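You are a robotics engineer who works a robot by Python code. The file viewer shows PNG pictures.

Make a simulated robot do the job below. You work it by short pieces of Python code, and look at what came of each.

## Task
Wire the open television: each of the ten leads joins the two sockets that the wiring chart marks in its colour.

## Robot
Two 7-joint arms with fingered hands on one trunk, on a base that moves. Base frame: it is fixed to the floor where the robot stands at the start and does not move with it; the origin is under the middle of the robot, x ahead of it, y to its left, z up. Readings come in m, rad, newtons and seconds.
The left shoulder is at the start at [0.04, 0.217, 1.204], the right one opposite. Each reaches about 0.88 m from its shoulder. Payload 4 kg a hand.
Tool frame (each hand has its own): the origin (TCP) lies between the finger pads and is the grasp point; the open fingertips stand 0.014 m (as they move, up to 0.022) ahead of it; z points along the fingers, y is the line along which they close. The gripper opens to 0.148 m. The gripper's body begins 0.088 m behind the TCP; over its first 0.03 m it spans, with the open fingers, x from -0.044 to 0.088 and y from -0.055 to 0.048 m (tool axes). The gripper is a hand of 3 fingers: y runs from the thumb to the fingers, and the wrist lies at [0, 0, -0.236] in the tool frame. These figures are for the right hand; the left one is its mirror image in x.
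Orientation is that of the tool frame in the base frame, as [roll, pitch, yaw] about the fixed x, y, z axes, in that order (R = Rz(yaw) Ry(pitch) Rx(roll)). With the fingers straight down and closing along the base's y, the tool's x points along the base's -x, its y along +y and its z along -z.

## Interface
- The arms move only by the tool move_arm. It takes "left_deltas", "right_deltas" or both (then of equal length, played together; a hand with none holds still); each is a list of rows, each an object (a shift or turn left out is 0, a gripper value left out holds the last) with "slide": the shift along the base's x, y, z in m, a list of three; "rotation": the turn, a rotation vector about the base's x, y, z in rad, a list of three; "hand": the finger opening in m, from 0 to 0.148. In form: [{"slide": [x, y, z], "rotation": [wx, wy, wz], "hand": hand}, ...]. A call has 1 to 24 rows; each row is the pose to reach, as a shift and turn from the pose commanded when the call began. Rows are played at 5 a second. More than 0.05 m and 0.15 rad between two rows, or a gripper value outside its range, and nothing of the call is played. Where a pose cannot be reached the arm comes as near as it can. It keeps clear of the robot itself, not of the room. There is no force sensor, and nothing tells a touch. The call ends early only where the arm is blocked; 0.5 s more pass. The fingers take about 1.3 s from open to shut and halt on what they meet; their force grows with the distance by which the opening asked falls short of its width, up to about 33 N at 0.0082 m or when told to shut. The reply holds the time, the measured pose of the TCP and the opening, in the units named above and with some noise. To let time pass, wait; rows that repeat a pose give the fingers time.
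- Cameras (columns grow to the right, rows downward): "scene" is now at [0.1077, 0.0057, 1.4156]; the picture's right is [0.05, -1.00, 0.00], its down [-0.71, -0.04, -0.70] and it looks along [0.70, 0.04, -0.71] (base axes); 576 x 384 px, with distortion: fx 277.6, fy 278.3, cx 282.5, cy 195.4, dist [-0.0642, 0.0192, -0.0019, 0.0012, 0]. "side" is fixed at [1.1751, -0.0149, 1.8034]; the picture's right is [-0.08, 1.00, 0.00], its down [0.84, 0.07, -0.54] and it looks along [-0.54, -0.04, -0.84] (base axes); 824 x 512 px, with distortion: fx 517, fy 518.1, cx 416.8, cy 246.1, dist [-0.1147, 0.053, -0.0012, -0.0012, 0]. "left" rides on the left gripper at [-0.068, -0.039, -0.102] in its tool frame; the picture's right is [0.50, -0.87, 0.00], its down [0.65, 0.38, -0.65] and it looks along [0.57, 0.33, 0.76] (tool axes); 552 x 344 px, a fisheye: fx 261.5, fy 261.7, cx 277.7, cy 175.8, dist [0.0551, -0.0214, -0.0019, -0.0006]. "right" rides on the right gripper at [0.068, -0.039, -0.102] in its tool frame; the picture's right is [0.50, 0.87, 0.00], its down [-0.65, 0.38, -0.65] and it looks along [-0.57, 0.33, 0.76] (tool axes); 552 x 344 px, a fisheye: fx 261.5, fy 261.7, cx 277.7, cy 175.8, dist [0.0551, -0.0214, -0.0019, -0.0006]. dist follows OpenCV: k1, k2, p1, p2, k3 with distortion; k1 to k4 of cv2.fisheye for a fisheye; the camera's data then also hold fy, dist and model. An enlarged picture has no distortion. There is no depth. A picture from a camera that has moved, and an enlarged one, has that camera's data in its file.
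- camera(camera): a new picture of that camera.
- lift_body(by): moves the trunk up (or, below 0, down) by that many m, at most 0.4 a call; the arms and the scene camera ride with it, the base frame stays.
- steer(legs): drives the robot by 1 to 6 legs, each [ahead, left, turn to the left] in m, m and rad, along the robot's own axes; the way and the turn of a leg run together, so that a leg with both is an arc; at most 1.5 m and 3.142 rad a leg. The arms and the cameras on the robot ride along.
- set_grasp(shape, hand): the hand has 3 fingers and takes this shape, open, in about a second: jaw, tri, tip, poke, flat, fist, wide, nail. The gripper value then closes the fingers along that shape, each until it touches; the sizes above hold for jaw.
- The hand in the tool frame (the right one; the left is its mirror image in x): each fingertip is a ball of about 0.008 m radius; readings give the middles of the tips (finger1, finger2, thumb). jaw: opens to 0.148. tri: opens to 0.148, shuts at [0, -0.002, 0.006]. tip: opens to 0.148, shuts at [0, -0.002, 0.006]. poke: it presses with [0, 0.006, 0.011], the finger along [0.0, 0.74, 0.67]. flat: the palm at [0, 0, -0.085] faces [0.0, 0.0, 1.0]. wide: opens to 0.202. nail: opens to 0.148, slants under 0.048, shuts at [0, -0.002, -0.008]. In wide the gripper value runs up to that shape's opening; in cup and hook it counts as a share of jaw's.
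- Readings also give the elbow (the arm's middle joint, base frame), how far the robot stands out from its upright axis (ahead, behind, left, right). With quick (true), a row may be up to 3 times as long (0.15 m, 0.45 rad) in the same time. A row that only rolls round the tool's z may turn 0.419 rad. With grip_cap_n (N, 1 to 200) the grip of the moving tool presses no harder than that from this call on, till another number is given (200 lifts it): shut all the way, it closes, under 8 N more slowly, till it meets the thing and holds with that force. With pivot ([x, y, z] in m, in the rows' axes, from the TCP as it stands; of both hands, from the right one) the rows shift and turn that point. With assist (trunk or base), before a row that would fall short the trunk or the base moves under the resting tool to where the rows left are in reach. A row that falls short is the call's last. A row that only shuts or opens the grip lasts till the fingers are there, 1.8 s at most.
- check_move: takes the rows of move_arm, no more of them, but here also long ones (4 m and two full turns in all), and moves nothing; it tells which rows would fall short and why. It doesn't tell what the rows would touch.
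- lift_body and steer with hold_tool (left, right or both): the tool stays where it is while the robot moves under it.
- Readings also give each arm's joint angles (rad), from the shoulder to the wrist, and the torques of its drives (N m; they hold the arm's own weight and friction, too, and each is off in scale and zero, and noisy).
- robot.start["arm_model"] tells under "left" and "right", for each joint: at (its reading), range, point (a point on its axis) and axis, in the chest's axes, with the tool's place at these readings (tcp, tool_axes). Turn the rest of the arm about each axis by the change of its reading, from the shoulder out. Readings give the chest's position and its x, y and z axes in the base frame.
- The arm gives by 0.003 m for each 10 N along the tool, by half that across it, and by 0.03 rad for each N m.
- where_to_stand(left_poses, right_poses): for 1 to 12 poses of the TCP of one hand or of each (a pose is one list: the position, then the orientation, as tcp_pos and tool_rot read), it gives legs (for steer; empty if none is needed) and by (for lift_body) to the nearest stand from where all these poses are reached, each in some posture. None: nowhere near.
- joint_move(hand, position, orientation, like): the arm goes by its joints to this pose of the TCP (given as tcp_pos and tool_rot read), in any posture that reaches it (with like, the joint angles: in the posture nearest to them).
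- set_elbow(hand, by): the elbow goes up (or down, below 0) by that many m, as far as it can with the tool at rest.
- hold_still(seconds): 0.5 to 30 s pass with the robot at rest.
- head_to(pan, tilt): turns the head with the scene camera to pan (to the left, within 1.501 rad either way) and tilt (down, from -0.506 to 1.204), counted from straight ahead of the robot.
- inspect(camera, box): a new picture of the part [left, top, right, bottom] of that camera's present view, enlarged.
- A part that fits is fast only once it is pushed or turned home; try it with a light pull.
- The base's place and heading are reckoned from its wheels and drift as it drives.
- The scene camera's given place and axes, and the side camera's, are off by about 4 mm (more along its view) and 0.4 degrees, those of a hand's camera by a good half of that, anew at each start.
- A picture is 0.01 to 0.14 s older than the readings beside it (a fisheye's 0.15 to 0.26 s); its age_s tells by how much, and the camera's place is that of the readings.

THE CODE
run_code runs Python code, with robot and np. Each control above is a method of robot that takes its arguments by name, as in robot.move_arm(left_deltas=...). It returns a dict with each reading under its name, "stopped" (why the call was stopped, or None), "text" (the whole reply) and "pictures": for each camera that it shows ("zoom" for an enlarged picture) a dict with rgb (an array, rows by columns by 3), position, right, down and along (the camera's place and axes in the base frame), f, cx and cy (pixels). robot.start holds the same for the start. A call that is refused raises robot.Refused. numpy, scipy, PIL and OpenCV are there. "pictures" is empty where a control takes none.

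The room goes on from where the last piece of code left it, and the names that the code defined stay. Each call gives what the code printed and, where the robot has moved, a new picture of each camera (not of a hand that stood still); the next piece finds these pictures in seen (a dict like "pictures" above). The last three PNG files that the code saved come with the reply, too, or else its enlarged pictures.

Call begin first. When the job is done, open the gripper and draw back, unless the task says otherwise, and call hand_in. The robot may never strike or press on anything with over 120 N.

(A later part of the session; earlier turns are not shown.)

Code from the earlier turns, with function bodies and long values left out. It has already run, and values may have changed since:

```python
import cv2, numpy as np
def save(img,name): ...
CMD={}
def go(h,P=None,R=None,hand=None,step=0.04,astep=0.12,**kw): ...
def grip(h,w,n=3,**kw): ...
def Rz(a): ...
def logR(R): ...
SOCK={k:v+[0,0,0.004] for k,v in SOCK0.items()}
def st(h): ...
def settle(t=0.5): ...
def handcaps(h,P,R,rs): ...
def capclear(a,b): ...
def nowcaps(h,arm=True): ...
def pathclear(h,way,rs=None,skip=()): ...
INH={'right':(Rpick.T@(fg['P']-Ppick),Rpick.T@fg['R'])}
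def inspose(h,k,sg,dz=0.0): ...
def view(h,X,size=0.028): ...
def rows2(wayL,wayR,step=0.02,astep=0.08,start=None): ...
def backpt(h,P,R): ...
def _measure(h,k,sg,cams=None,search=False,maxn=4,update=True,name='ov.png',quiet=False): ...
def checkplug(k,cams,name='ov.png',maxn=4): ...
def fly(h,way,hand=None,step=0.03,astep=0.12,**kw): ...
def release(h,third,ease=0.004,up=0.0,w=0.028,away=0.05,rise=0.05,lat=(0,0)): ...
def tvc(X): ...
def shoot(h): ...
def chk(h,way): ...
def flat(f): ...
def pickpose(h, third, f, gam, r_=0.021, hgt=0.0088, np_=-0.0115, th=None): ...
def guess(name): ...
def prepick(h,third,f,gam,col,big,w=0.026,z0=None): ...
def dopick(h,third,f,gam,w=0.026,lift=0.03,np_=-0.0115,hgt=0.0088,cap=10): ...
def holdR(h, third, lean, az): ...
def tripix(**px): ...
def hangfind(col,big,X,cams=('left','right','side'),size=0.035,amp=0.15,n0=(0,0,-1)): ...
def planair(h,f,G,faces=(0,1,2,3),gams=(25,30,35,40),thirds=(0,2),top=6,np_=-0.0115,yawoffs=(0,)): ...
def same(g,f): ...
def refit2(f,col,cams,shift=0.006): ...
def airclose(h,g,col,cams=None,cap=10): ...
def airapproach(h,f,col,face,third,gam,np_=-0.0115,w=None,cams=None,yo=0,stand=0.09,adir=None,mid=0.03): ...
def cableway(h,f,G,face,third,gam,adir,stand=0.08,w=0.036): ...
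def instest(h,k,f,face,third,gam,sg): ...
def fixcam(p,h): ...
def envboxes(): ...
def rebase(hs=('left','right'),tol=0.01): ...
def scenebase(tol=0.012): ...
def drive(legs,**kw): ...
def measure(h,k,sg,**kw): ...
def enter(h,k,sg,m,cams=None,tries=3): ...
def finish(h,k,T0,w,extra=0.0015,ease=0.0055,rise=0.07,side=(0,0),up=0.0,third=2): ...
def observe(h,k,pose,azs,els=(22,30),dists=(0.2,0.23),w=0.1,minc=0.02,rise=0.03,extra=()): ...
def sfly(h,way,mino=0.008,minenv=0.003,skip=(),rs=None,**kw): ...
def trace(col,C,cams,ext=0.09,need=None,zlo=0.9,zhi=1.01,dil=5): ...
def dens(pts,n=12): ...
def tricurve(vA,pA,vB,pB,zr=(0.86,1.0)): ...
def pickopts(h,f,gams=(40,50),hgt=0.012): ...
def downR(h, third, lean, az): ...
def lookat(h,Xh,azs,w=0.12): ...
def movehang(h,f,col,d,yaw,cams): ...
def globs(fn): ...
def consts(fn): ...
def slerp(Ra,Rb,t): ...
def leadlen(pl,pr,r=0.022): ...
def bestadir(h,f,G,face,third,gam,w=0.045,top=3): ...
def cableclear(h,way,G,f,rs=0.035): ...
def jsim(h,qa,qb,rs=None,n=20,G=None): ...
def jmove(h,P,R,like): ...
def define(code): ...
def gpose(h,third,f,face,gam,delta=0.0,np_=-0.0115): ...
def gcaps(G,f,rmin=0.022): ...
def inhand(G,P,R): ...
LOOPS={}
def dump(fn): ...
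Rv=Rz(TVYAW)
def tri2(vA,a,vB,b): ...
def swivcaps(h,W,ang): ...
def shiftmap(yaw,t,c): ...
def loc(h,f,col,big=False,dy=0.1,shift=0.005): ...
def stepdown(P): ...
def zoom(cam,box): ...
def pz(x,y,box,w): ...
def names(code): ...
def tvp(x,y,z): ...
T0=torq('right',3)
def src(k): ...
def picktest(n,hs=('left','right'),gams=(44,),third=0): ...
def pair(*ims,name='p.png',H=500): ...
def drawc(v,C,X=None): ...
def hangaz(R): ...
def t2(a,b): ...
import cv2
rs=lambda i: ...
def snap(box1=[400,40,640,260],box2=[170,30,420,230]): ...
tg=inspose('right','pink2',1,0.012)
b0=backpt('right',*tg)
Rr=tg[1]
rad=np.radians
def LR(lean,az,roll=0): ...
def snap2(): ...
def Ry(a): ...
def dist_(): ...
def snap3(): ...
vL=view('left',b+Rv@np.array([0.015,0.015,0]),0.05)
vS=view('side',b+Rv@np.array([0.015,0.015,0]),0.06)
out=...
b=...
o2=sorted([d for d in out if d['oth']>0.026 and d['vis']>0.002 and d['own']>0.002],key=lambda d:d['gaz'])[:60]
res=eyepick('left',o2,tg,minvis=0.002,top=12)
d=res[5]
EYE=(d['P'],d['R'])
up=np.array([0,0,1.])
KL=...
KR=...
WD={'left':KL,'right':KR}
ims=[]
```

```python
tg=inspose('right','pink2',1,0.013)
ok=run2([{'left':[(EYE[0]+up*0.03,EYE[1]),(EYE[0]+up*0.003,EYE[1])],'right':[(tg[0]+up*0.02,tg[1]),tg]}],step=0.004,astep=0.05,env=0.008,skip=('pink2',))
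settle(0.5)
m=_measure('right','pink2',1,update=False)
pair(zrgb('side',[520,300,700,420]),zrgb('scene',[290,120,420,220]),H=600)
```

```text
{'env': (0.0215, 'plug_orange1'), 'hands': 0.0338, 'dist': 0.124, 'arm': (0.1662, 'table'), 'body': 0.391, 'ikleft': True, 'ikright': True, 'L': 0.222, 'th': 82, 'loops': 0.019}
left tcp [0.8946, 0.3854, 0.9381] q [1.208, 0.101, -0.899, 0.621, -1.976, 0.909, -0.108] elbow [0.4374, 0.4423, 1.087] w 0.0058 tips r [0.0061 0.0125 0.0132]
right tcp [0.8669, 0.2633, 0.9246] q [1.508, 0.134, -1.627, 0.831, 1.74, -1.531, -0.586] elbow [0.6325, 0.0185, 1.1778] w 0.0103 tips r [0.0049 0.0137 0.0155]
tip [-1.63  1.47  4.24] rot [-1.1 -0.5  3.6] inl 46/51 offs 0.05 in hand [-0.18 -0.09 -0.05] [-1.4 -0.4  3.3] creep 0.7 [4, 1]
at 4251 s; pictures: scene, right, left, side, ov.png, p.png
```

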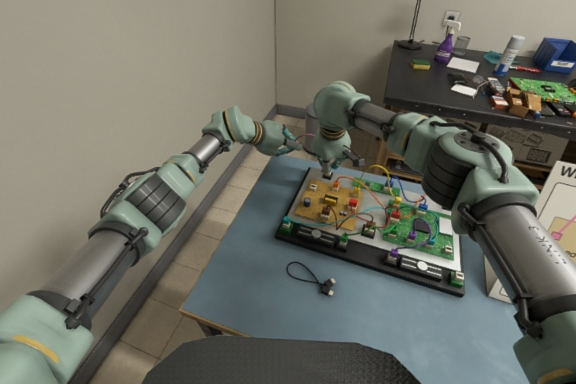

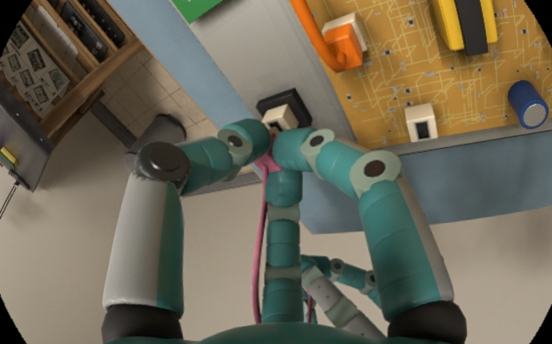

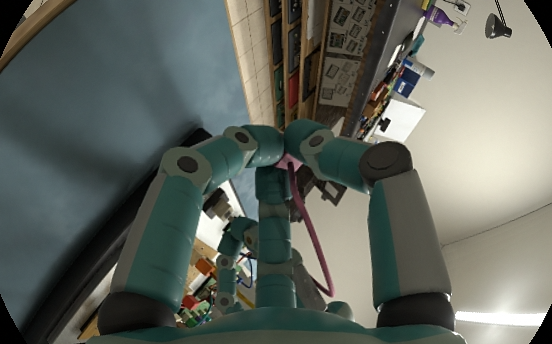

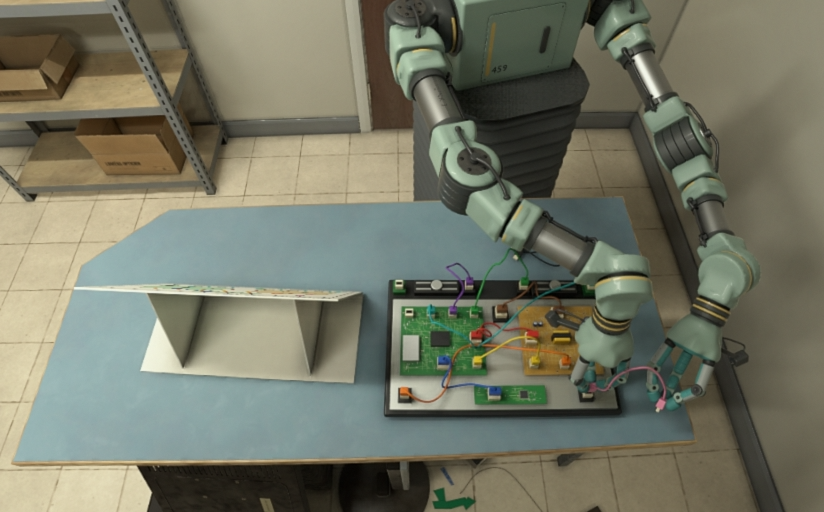

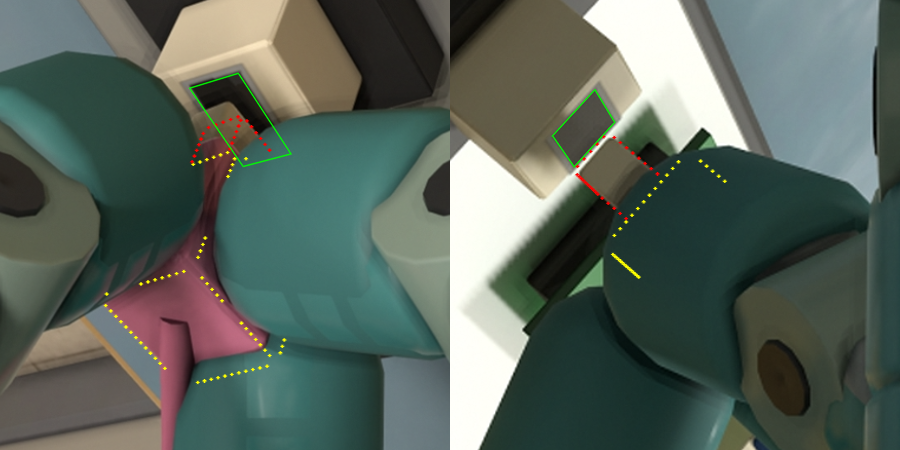

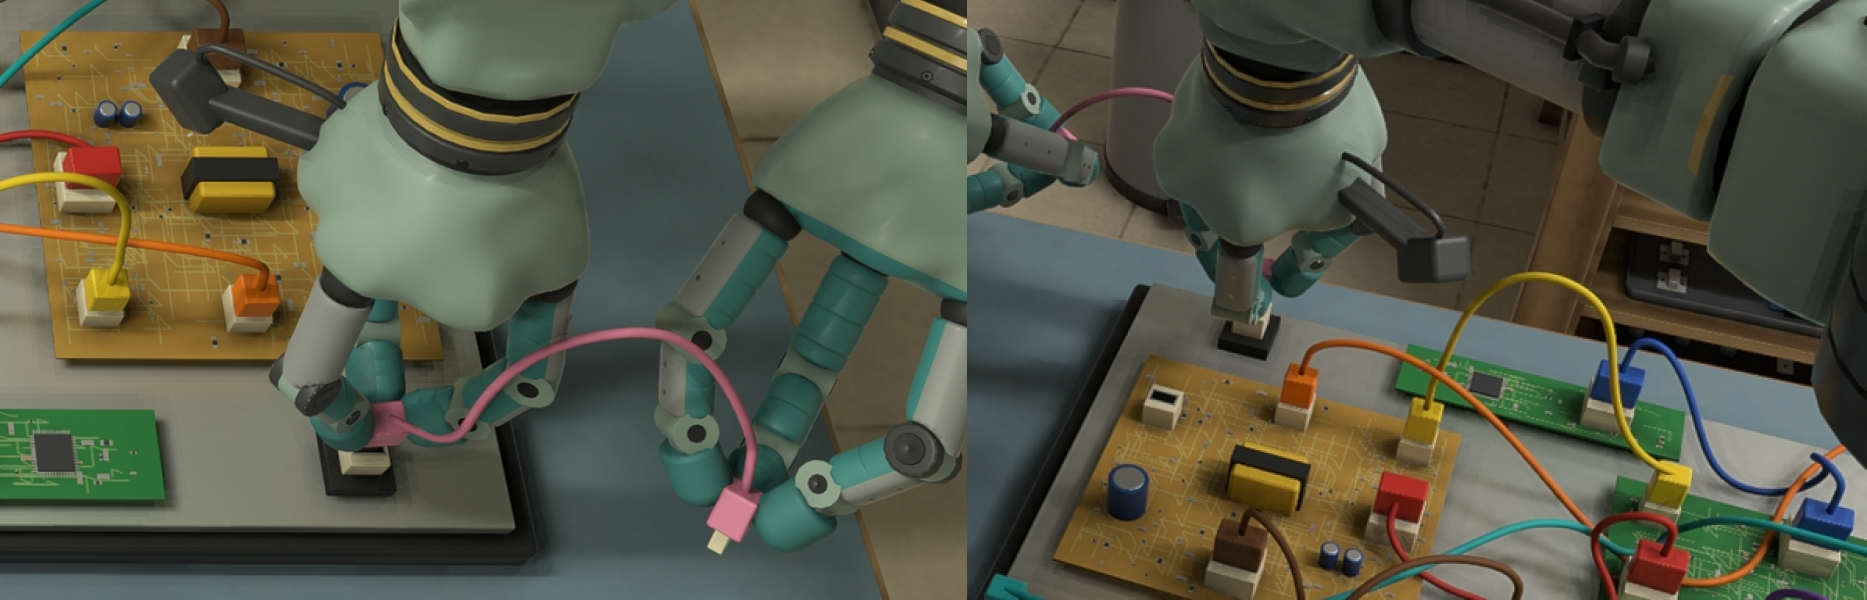

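```python
INH0=INH['right']
m=_measure('right','pink2',1,search=True);print(tipsin('right'))
```

```text
P [0.8758 0.264  0.9076] n [ 0.0032 -0.0443 -0.9991] w [-0.1335  0.99   -0.0443] inl 55/62 rms 0.045 [ 0.0509 -0.0096  0.0359 -0.0504  0.0062 -0.037 ]
tip [-1.38 -0.38  3.82] rot [-2.5  0.1  3.8] inl 55/62 offs 0.05 in hand [ 0.14 -1.75 -0.48] [-2.8  0.2  3.6] creep 0.7 [4, 1]
[[ 12.9   0.1 -10.8]
 [  1.7  12.  -12.9]
 [  1.2 -14.1 -12.3]]
at 4251 s; pictures: ov.png
```

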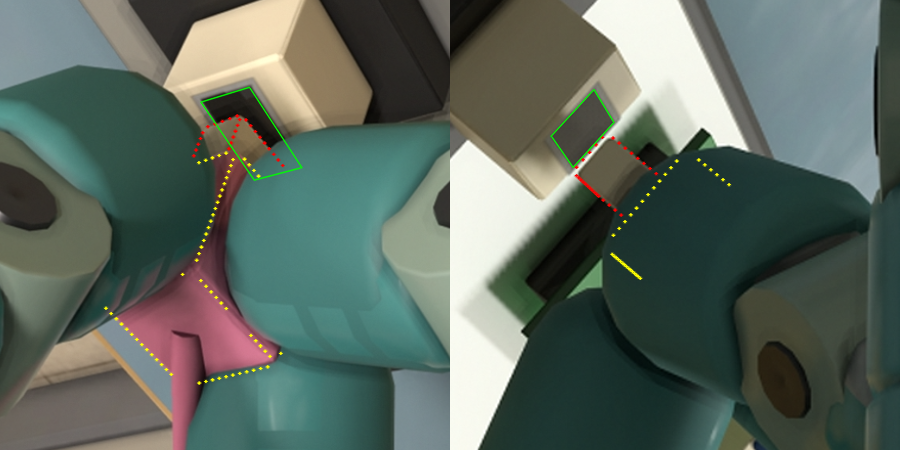

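```python
m,F=insert('right','pink2',1,m)
pair(zrgb('left',[195,180,265,250]),zrgb('side',[555,360,625,410]),H=600)
```

```text
tip [0.29 0.12 3.52] rot [1.5 0.1 0.7] inl 54/65 offs 0.02 in hand [ 0.08 -0.14 -0.04] [ 1.6 -0.1  0.9] creep 1.3 [4, 1]
tip [ 0.01 -0.33 -3.16] rot [-1.2  3.1  0.9] inl 36/49 offs 0.15 in hand [ 0.64  0.36 -0.47] [-2.7  3.   0.2] creep 0.8 [4, 0]
  F [-0.3 -0.8  2.8]
entered
True
tip [-1.26  0.74 -4.24] rot [-0.1 -0.8  2.4] inl 20/26 offs 0.05 in hand [-0.05  1.4  -0.33] [-1.6 -0.9  1.6] creep 1.7 [3, 0]
  travel 3.0 lat [-0.4  0. ] F [ 0.  -0.4  4.2]
tip [-0.81  1.56 -6.18] rot [-0.7 -0.7  3.7] inl 18/24 offs 0.03 in hand [ 0.55  0.53 -0.22] [-0.8  0.2  1.3] creep 2.7 [3, 0]
  travel 6.0 lat [-0.4  0. ] F [-2.7 -3.   8.2]
tip [ 0.18  2.37 -7.12] rot [-0.1 -1.5  2.9] inl 16/24 offs 0.0 in hand [ 0.69  0.45 -0.03] [ 0.6 -0.7 -0.7] creep 0.4 [3, 0]
P [0.8793 0.2658 0.8972] n [ 0.0315 -0.0848 -0.9961] w [ 0.0227  0.9961 -0.0841] inl 36/37 rms 0.055 [ 0.0225 -0.0064  0.0292 -0.0154  0.0071 -0.0281]
tip [ 2.46  0.84 -6.61] rot [-4.9 -1.7 -5.1] inl 36/37 offs 0.03 in hand [ 2.97 -0.4   0.45] [-4.1 -1.1 -8.7] creep 0.4 [3, 0]
  travel 9.0 lat [-0.4  0. ] F [-3.3 -3.2  9.6]
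tip [  2.88   0.85 -11.04] rot [-5.4 -1.3 -5.3] inl 23/25 offs 0.01 in hand [ 0.57  0.37 -0.31] [-0.3  0.4 -0.2] creep 1.4 [3, 0]
  travel 12.0 lat [-0.3 -0.8] F [-0.8 -0.3  7.3]
[[ 13.4  -3.6 -14.1]
 [  7.6   6.4 -14.1]
 [  3.8 -15.5 -12.4]]
at 4269 s; pictures: scene, right, side, ov.png, p.png
```

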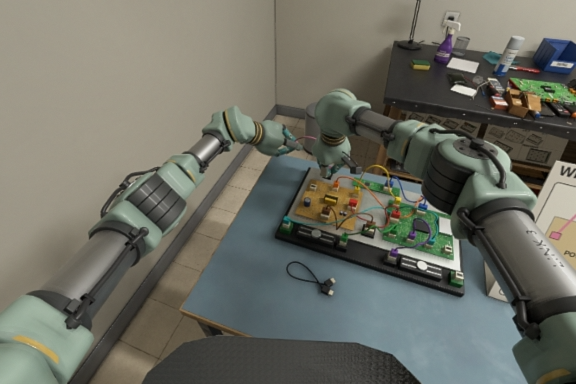

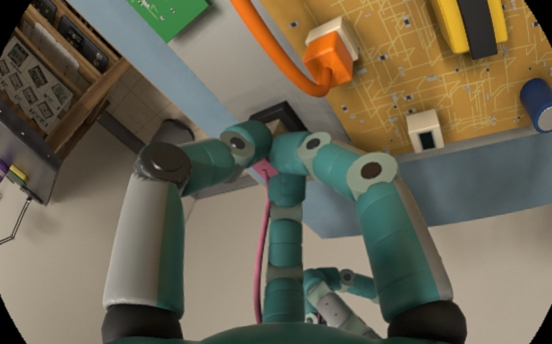

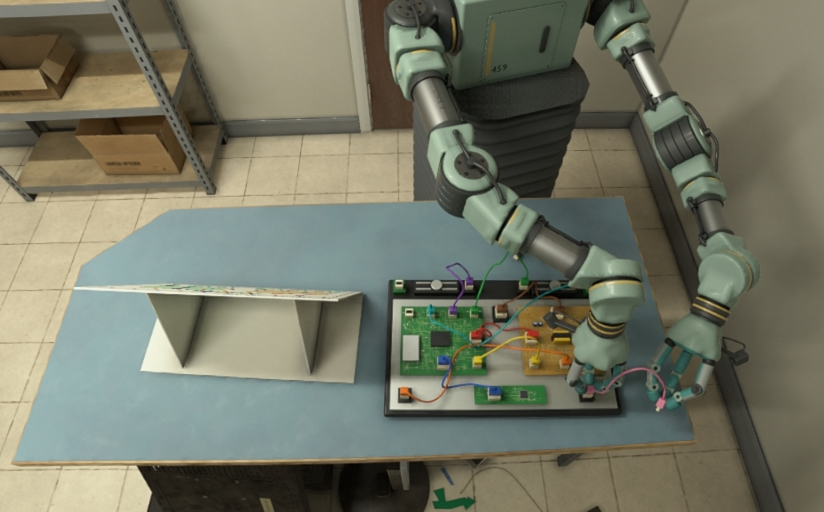

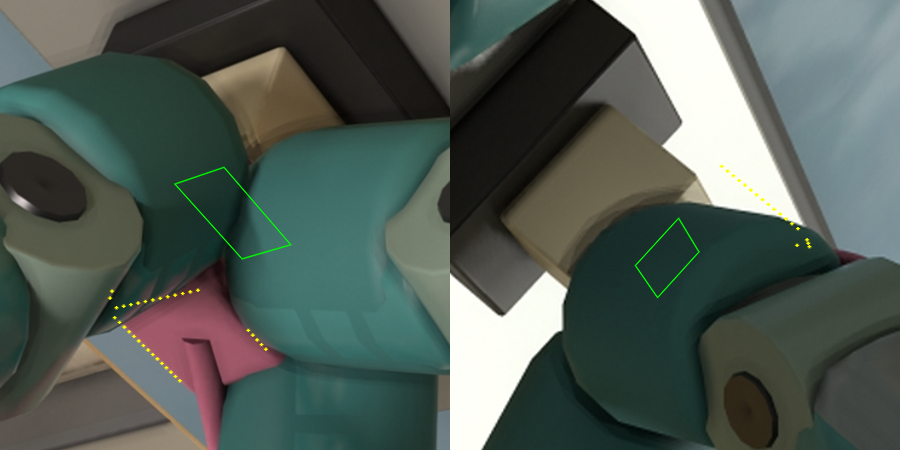

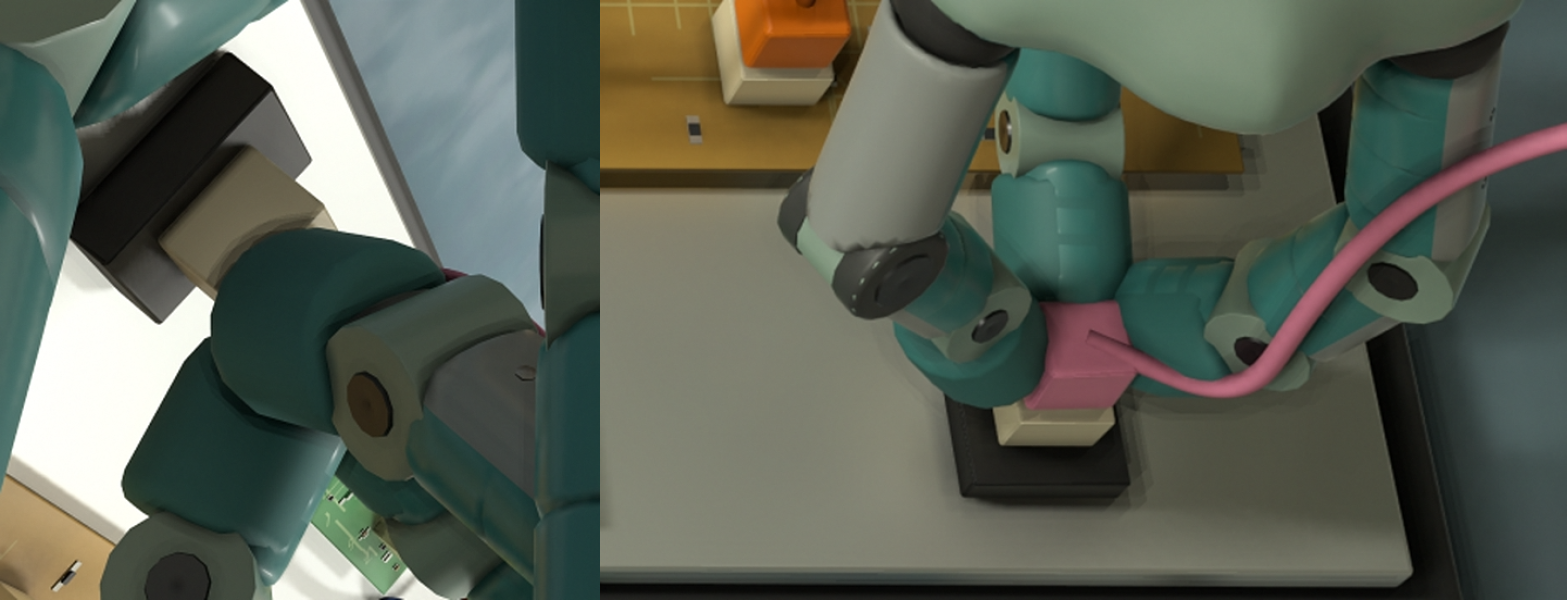

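```python
lastpush('right',T0,14,3)
release('right','pink2',w=0.026,rise=0.018);st('right')
_=checkplug('pink2',['left','right'])
pair(zrgb('left',[195,180,265,250]),zrgb('side',[555,360,625,410]),H=600)
```

```text
last [-3.  -1.8 10.4]
last [-5.7 -3.3 12.8]
last [-2.4 -0.9 12.3]
ease [-2.9  1.8  8.4]
right tcp [0.8628, 0.2619, 0.9262] q [1.504, 0.157, -1.609, 0.876, 1.73, -1.529, -0.49] elbow [0.6348, 0.0093, 1.1745] w 0.0264 tips r [0.0216 0.0208 0.0201]
pink2 gap -0.01 mm [-0.34  0.25 -8.2 ] [ 0.8  2.4 -2.8] inl 90/101
at 4281 s; pictures: scene, right, side, ov.png, p.png
```

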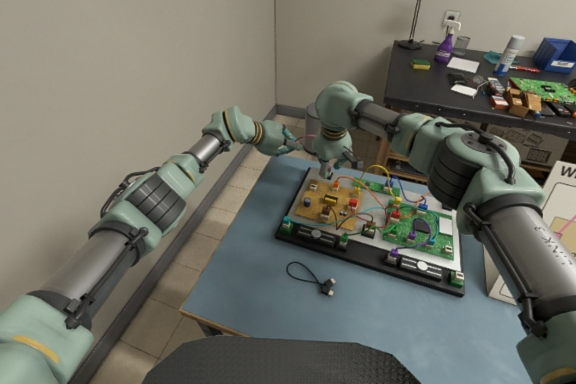

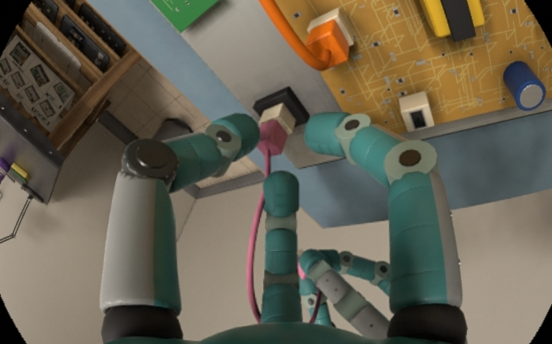

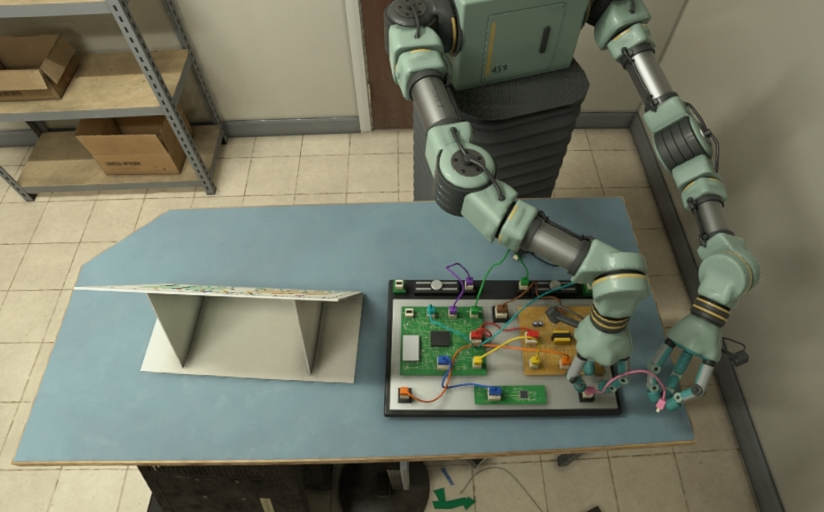

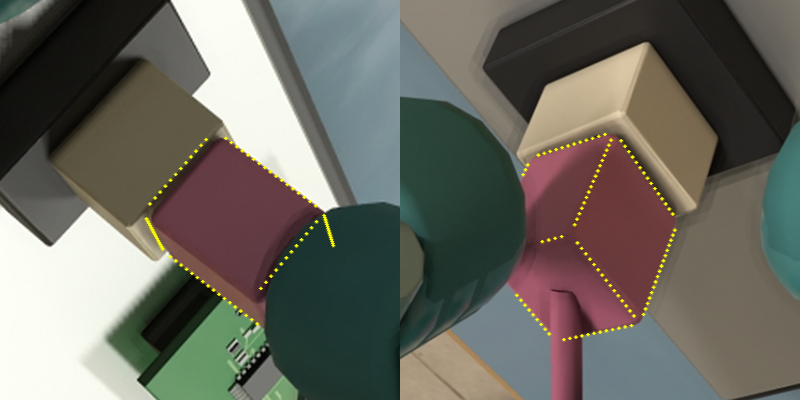

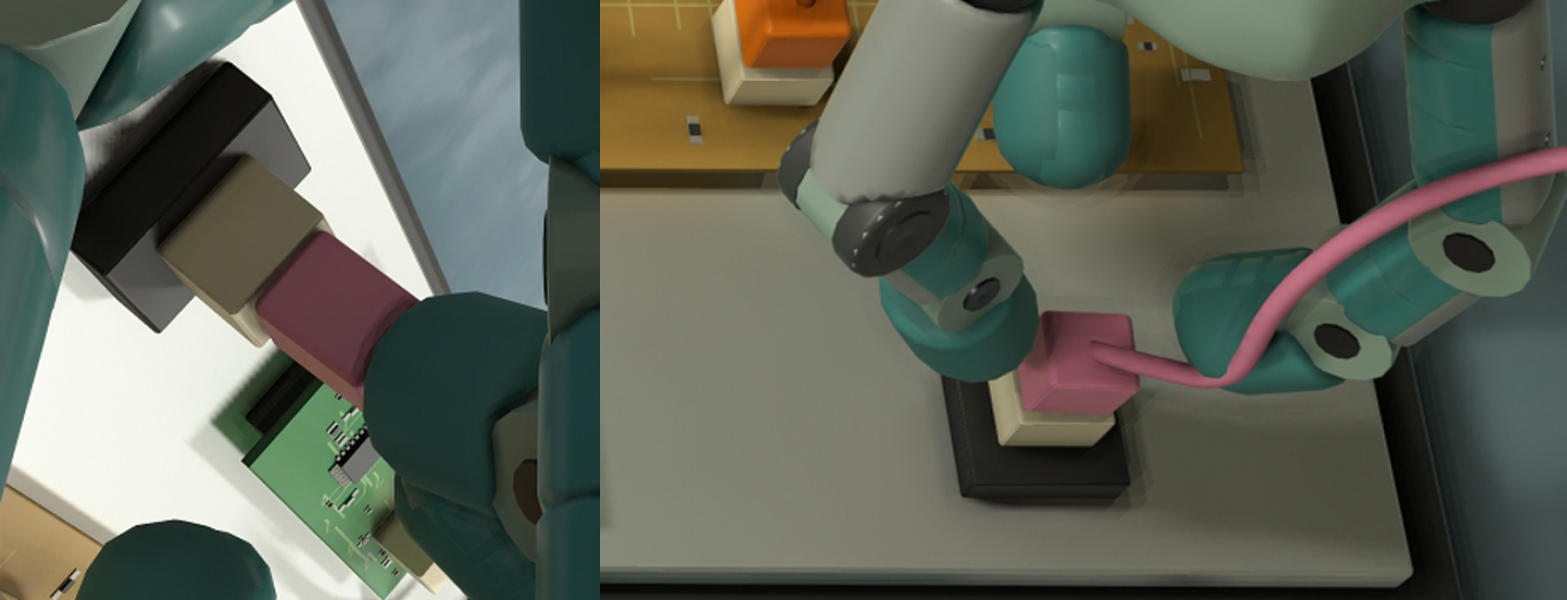

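```python
P0,R0=CMD['right']
way=[(P0+Rv@np.array([-0.008,-0.002,0.02]),R0),(P0+Rv@np.array([-0.02,-0.012,0.045]),R0)]
print(lclear('right',way,0.022),pathclear('right',way,rs=0.022))
fly('right',way,step=0.004);settle(0.6)
_=checkplug('pink2',['left','right'])
src('pressopts');src('pressit')
v=view('left',SOCK['pink2']+np.array([0,0,0.003]),0.018)
pair(v['rgb'],zrgb('side',[555,360,625,410]),H=700)
```

```text
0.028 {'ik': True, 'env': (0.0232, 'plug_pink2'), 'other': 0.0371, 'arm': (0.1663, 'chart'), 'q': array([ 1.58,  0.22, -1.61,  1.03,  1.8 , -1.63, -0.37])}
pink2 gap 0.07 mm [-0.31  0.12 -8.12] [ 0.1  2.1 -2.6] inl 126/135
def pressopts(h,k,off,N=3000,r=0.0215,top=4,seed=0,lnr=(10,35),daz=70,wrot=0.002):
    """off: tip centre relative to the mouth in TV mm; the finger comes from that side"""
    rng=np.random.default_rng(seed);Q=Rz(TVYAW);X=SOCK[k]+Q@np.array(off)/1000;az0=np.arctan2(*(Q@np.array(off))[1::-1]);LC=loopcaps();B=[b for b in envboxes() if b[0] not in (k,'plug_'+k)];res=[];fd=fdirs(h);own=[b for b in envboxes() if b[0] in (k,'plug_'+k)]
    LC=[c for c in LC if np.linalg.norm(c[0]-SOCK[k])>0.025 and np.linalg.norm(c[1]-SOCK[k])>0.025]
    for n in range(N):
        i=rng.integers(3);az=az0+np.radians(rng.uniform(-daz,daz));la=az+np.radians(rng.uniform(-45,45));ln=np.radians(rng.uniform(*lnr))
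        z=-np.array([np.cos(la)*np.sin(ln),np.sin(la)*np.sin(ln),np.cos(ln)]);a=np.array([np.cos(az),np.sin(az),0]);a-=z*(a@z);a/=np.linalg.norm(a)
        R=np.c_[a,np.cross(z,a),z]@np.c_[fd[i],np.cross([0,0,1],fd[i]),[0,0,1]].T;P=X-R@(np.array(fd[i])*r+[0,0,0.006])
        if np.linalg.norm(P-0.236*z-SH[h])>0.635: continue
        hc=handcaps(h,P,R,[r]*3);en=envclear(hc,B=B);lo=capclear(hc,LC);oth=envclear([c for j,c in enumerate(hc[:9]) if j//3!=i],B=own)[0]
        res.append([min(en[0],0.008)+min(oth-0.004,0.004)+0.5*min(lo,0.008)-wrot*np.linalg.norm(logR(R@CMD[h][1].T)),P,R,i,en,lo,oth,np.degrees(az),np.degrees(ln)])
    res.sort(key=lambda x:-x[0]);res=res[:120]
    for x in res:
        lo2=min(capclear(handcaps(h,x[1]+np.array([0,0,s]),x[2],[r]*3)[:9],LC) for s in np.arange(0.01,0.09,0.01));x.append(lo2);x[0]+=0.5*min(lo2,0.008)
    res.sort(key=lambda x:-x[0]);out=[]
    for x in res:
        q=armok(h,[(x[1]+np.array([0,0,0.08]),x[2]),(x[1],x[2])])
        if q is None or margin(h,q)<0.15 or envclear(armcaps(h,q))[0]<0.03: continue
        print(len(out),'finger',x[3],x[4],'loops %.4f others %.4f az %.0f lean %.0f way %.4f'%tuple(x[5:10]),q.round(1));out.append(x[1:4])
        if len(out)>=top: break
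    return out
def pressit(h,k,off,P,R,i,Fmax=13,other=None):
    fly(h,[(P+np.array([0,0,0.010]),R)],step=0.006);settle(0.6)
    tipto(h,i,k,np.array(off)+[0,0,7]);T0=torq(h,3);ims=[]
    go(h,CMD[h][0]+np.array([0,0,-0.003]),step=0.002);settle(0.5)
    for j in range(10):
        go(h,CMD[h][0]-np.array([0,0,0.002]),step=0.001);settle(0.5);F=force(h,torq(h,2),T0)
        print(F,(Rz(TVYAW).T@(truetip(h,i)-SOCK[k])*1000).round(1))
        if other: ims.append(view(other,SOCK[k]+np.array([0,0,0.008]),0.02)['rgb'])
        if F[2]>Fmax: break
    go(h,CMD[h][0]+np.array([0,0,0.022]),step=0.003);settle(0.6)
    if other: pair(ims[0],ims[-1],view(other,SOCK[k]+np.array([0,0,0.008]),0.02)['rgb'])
at 4286 s; pictures: scene, right, side, ov.png, p.png
```

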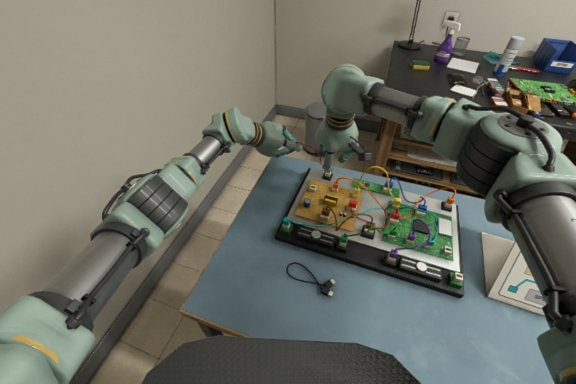

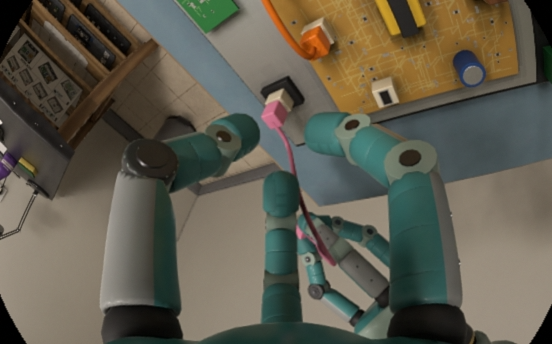

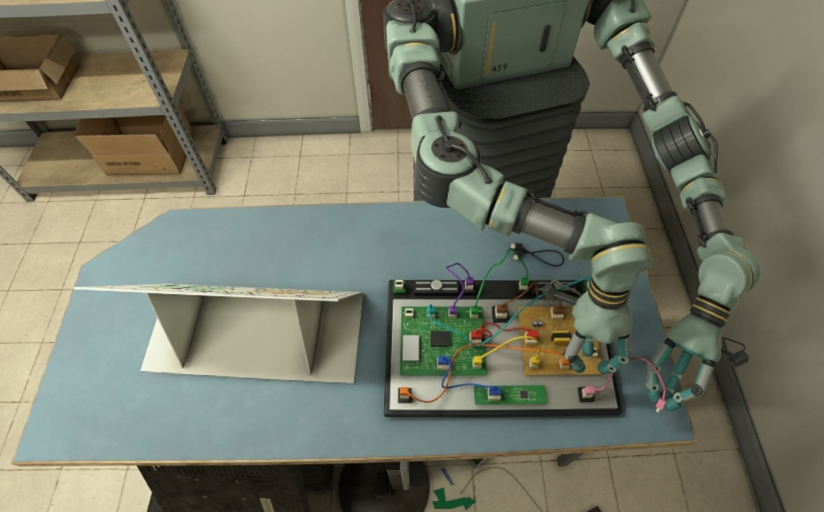

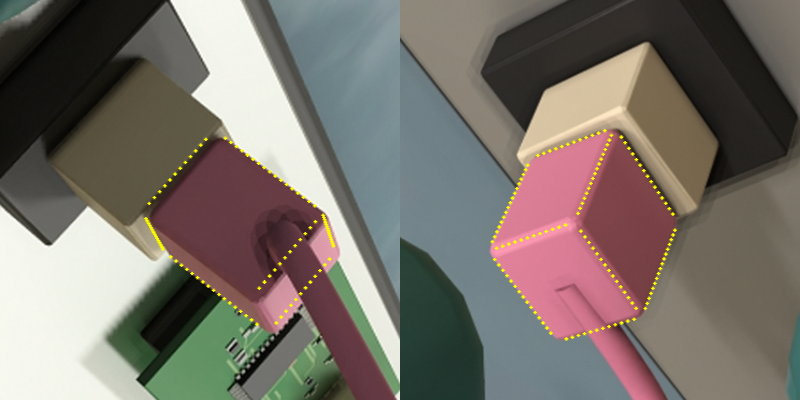

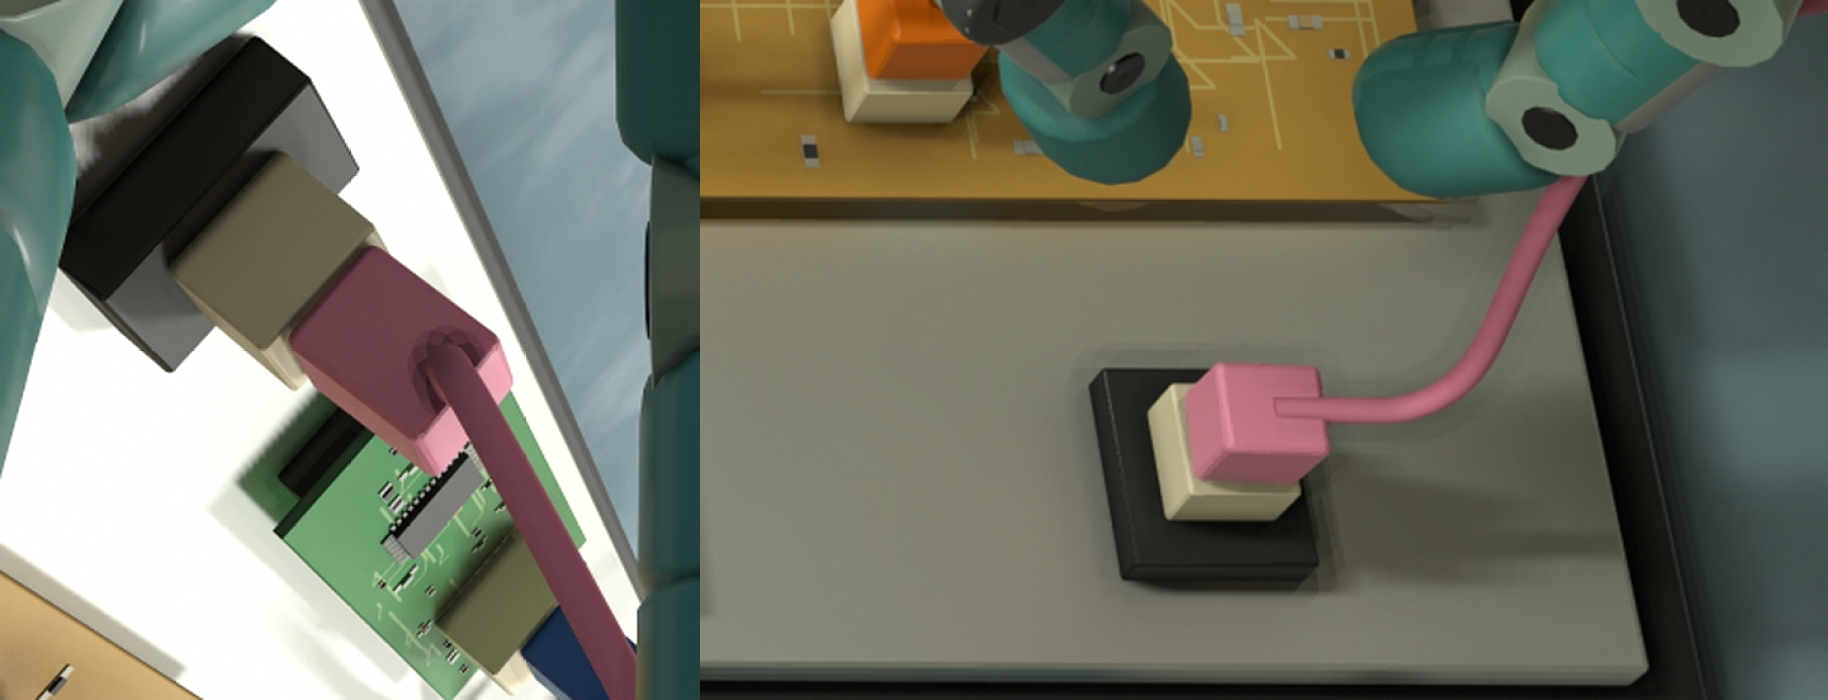

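```python
LOOPS['pink']=np.array([tvp(223,170,908),tvp(225,182,908),tvp(220,195,935),tvp(215,210,970),tvp(215,230,995),tvp(220,255,1000),tvp(232,265,970)])
off=(-5,-1.5,24)
po=pressopts('right','pink2',off,N=4000,top=5,daz=50,wrot=0.004)
oc=nowcaps('left')
for P,R,i in po: print(i,tvc(P).round(),round(capclear(handcaps('right',P,R,[0.0215]*3),oc),3),np.degrees(np.linalg.norm(logR(R@CMD['right'][1].T))).round())
```

```text
0 finger 0 (0.0275, 'plug_orange1') loops 0.0128 others 0.0192 az -178 lean 19 way 0.0291 [ 1.5  0.1 -1.6  0.6  1.8 -1.5 -0.7]
1 finger 0 (0.0278, 'plug_orange1') loops 0.0213 others 0.0194 az -179 lean 21 way 0.0291 [ 1.5  0.  -1.6  0.6  1.7 -1.5 -0.7]
2 finger 0 (0.0286, 'plug_orange1') loops 0.0119 others 0.0192 az -181 lean 19 way 0.0291 [ 1.5  0.1 -1.6  0.6  1.8 -1.4 -0.7]
3 finger 0 (0.026, 'plug_orange1') loops 0.0099 others 0.0195 az -175 lean 21 way 0.0286 [ 1.5  0.1 -1.6  0.7  1.7 -1.4 -0.7]
4 finger 0 (0.0253, 'plug_orange1') loops 0.0115 others 0.0198 az -175 lean 23 way 0.0275 [ 1.5  0.1 -1.6  0.7  1.7 -1.4 -0.7]
0 [236. 147. 932.] 0.046 2.0
0 [236. 148. 933.] 0.042 4.0
0 [236. 146. 932.] 0.051 4.0
0 [236. 148. 933.] 0.044 4.0
0 [236. 149. 934.] 0.041 6.0
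at 4286 s; pictures: none, as the robot has not moved
```

```python
P,R,i=po[1]
grip('right',0.028,n=2,grip_cap_n=30)
fly('right',[(P+up*0.035,R)],step=0.006)
pressit('right','pink2',off,P,R,i,other='left')
_=checkplug('pink2',['left','right'])
```

```text
tip at [-6.  -2.8 29.5]
[ 0.4  0.4 -0.4] [-3.9 -2.4 25.3]
[2.  0.7 1.9] [-5.7 -4.7 23.8]
[-1.3 -2.   6.2] [-4.3 -2.9 22.4]
[-2.6 -2.9  9.9] [-4.9 -2.9 22. ]
[-2.5 -2.9 13.9] [-5.8 -1.7 22.7]
pink2 gap -0.15 mm [-0.03  0.12 -8.35] [-0.  -1.6 -1.7] inl 88/101
at 4310 s; pictures: scene, right, side, p.png, ov.png
```

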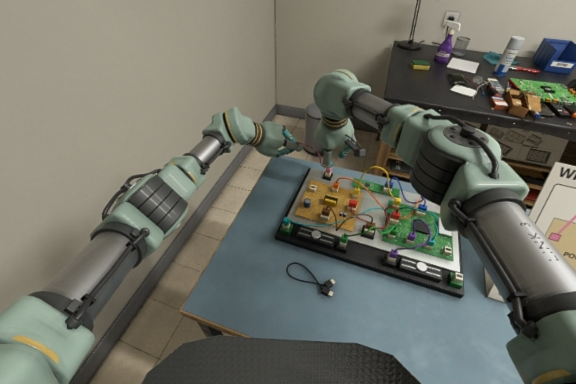

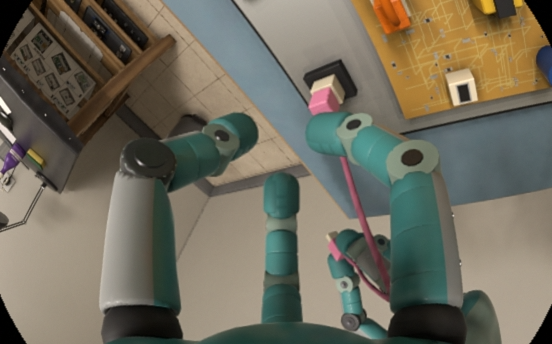

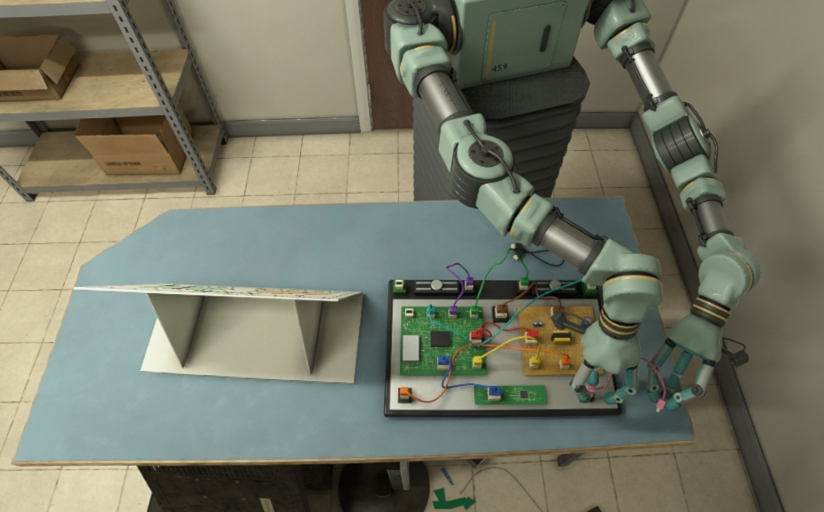

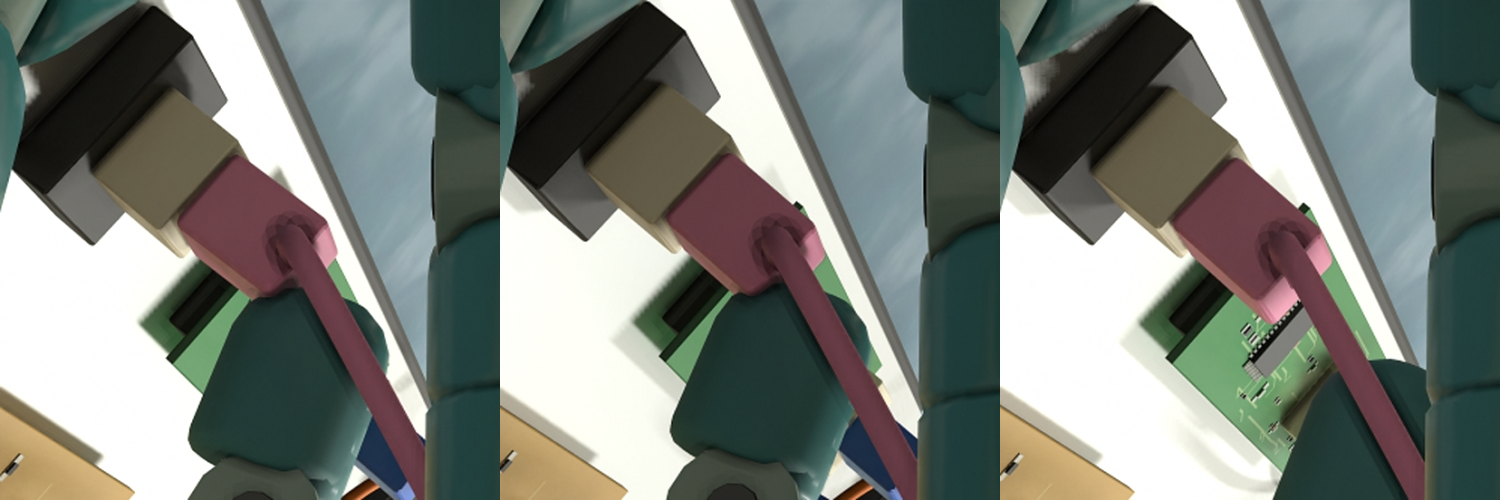

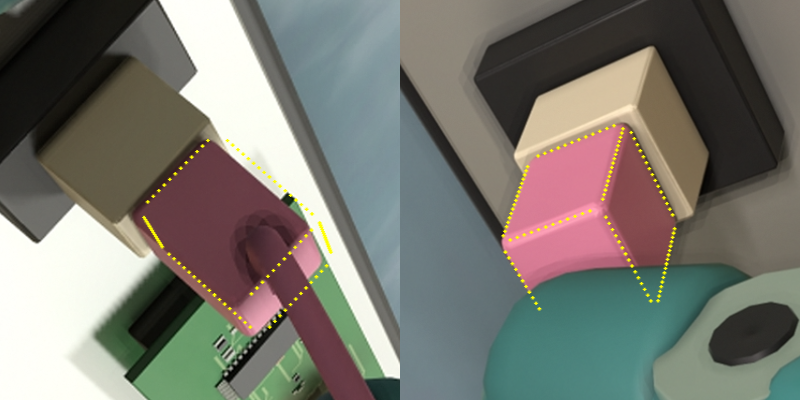

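```python
off2=(1.0,-3.5,24);P2=P+Rv@(np.array(off2)-np.array(off))/1000
pressit('right','pink2',off2,P2,R,i,other='left')
go('right',CMD['right'][0]+Rv@np.array([-0.012,-0.012,0.02]),step=0.004);settle(0.6)
_=checkplug('pink2',['left','right'])
```

```text
tip at [-2.  -4.3 30.6]
[ 0.8  0.7 -0.4] [-1.2 -5.2 23.7]
[ 0.6  0.5 -0.2] [-0.8 -3.1 23.1]
[-0.1 -0.3  3.6] [ 2.2 -4.5 23.4]
[ 0.7 -0.8  6.5] [-0.  -2.4 21.5]
[ 1.4 -0.2  8.8] [ 1.3 -2.4 22.7]
[-1.5 -2.1 13.6] [ 1.4 -4.4 23.9]
pink2 gap 0.54 mm [-0.14 -0.65 -7.65] [-2.  -0.4 -2.2] inl 90/113
at 4335 s; pictures: scene, right, side, p.png, ov.png
```

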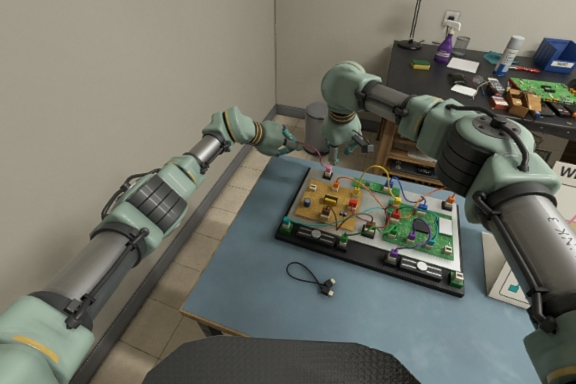

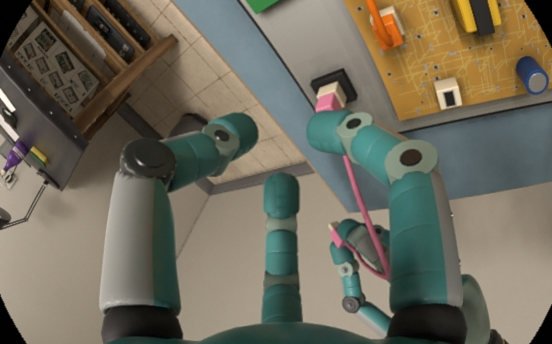

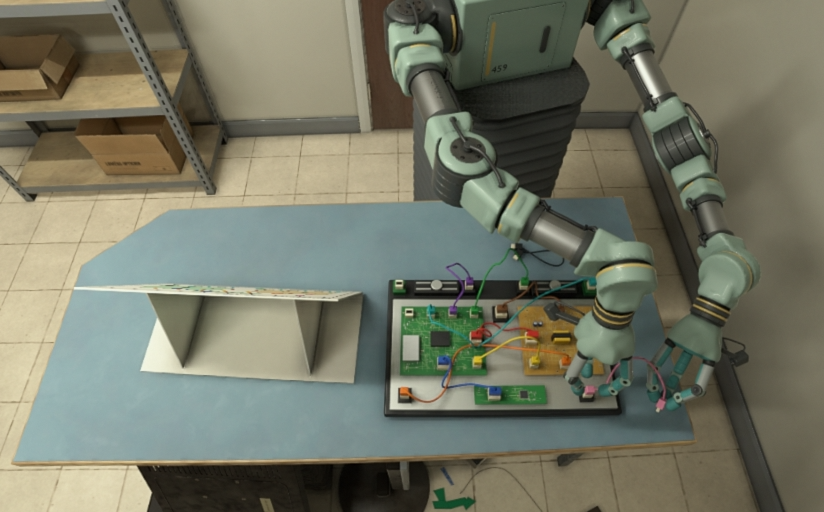

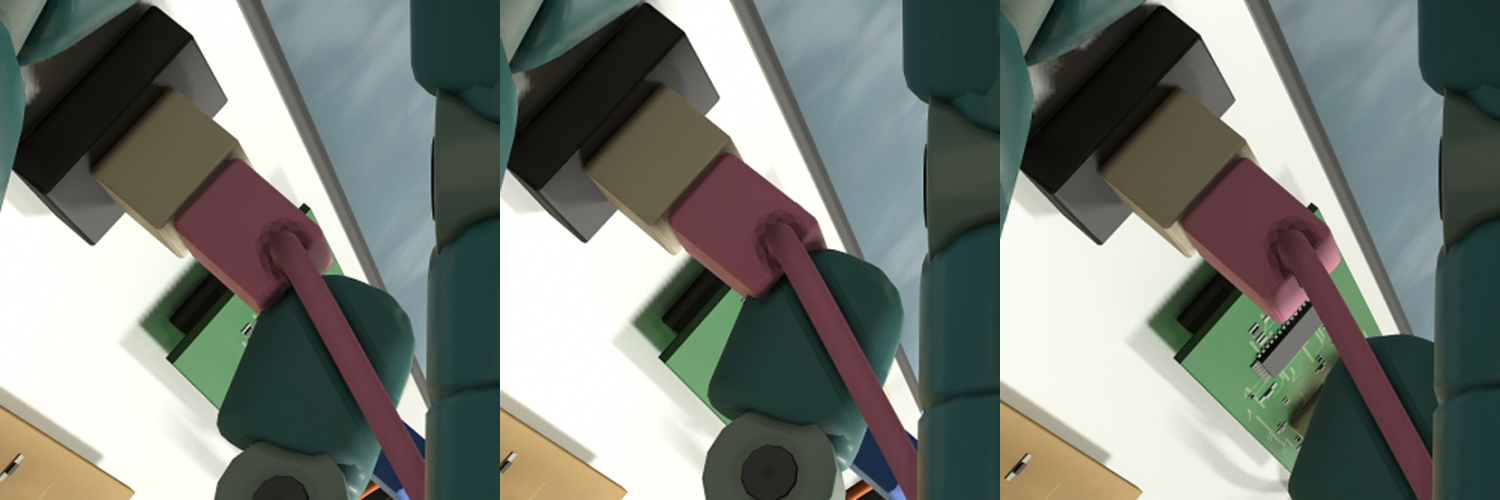

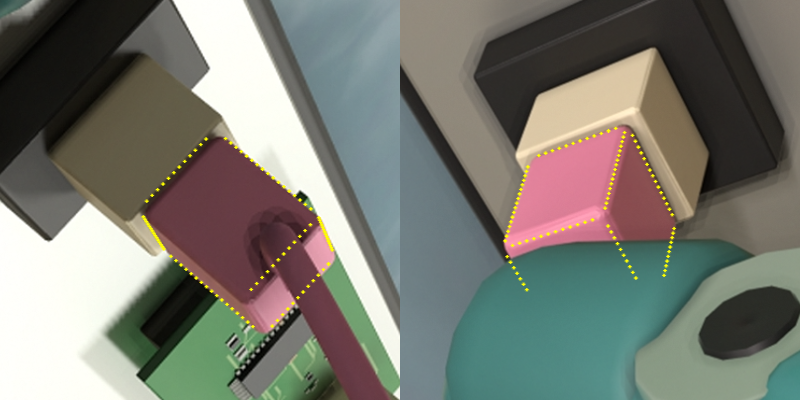

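```python
go('right',tvp(195,135,975),step=0.004);settle(0.8)
_=checkplug('pink2',['left','right']);_=checkplug('pink2',['right'],name=None)
v=view('left',SOCK['pink2']+np.array([0,0,0.003]),0.018);v2=view('right',SOCK['pink2']+np.array([0,0,0.003]),0.018)
pair(v['rgb'],v2['rgb'],zrgb('side',[570,375,610,410]),H=560)
```

```text
pink2 gap 0.20 mm [ 0.07 -0.06 -8.  ] [ 0.2 -1.1 -2.1] inl 131/142
pink2 gap -0.45 mm [ 0.23  0.14 -8.65] [ 0.1 -0.9 -1.7] inl 84/84
at 4338 s; pictures: scene, right, side, ov.png, p.png
```

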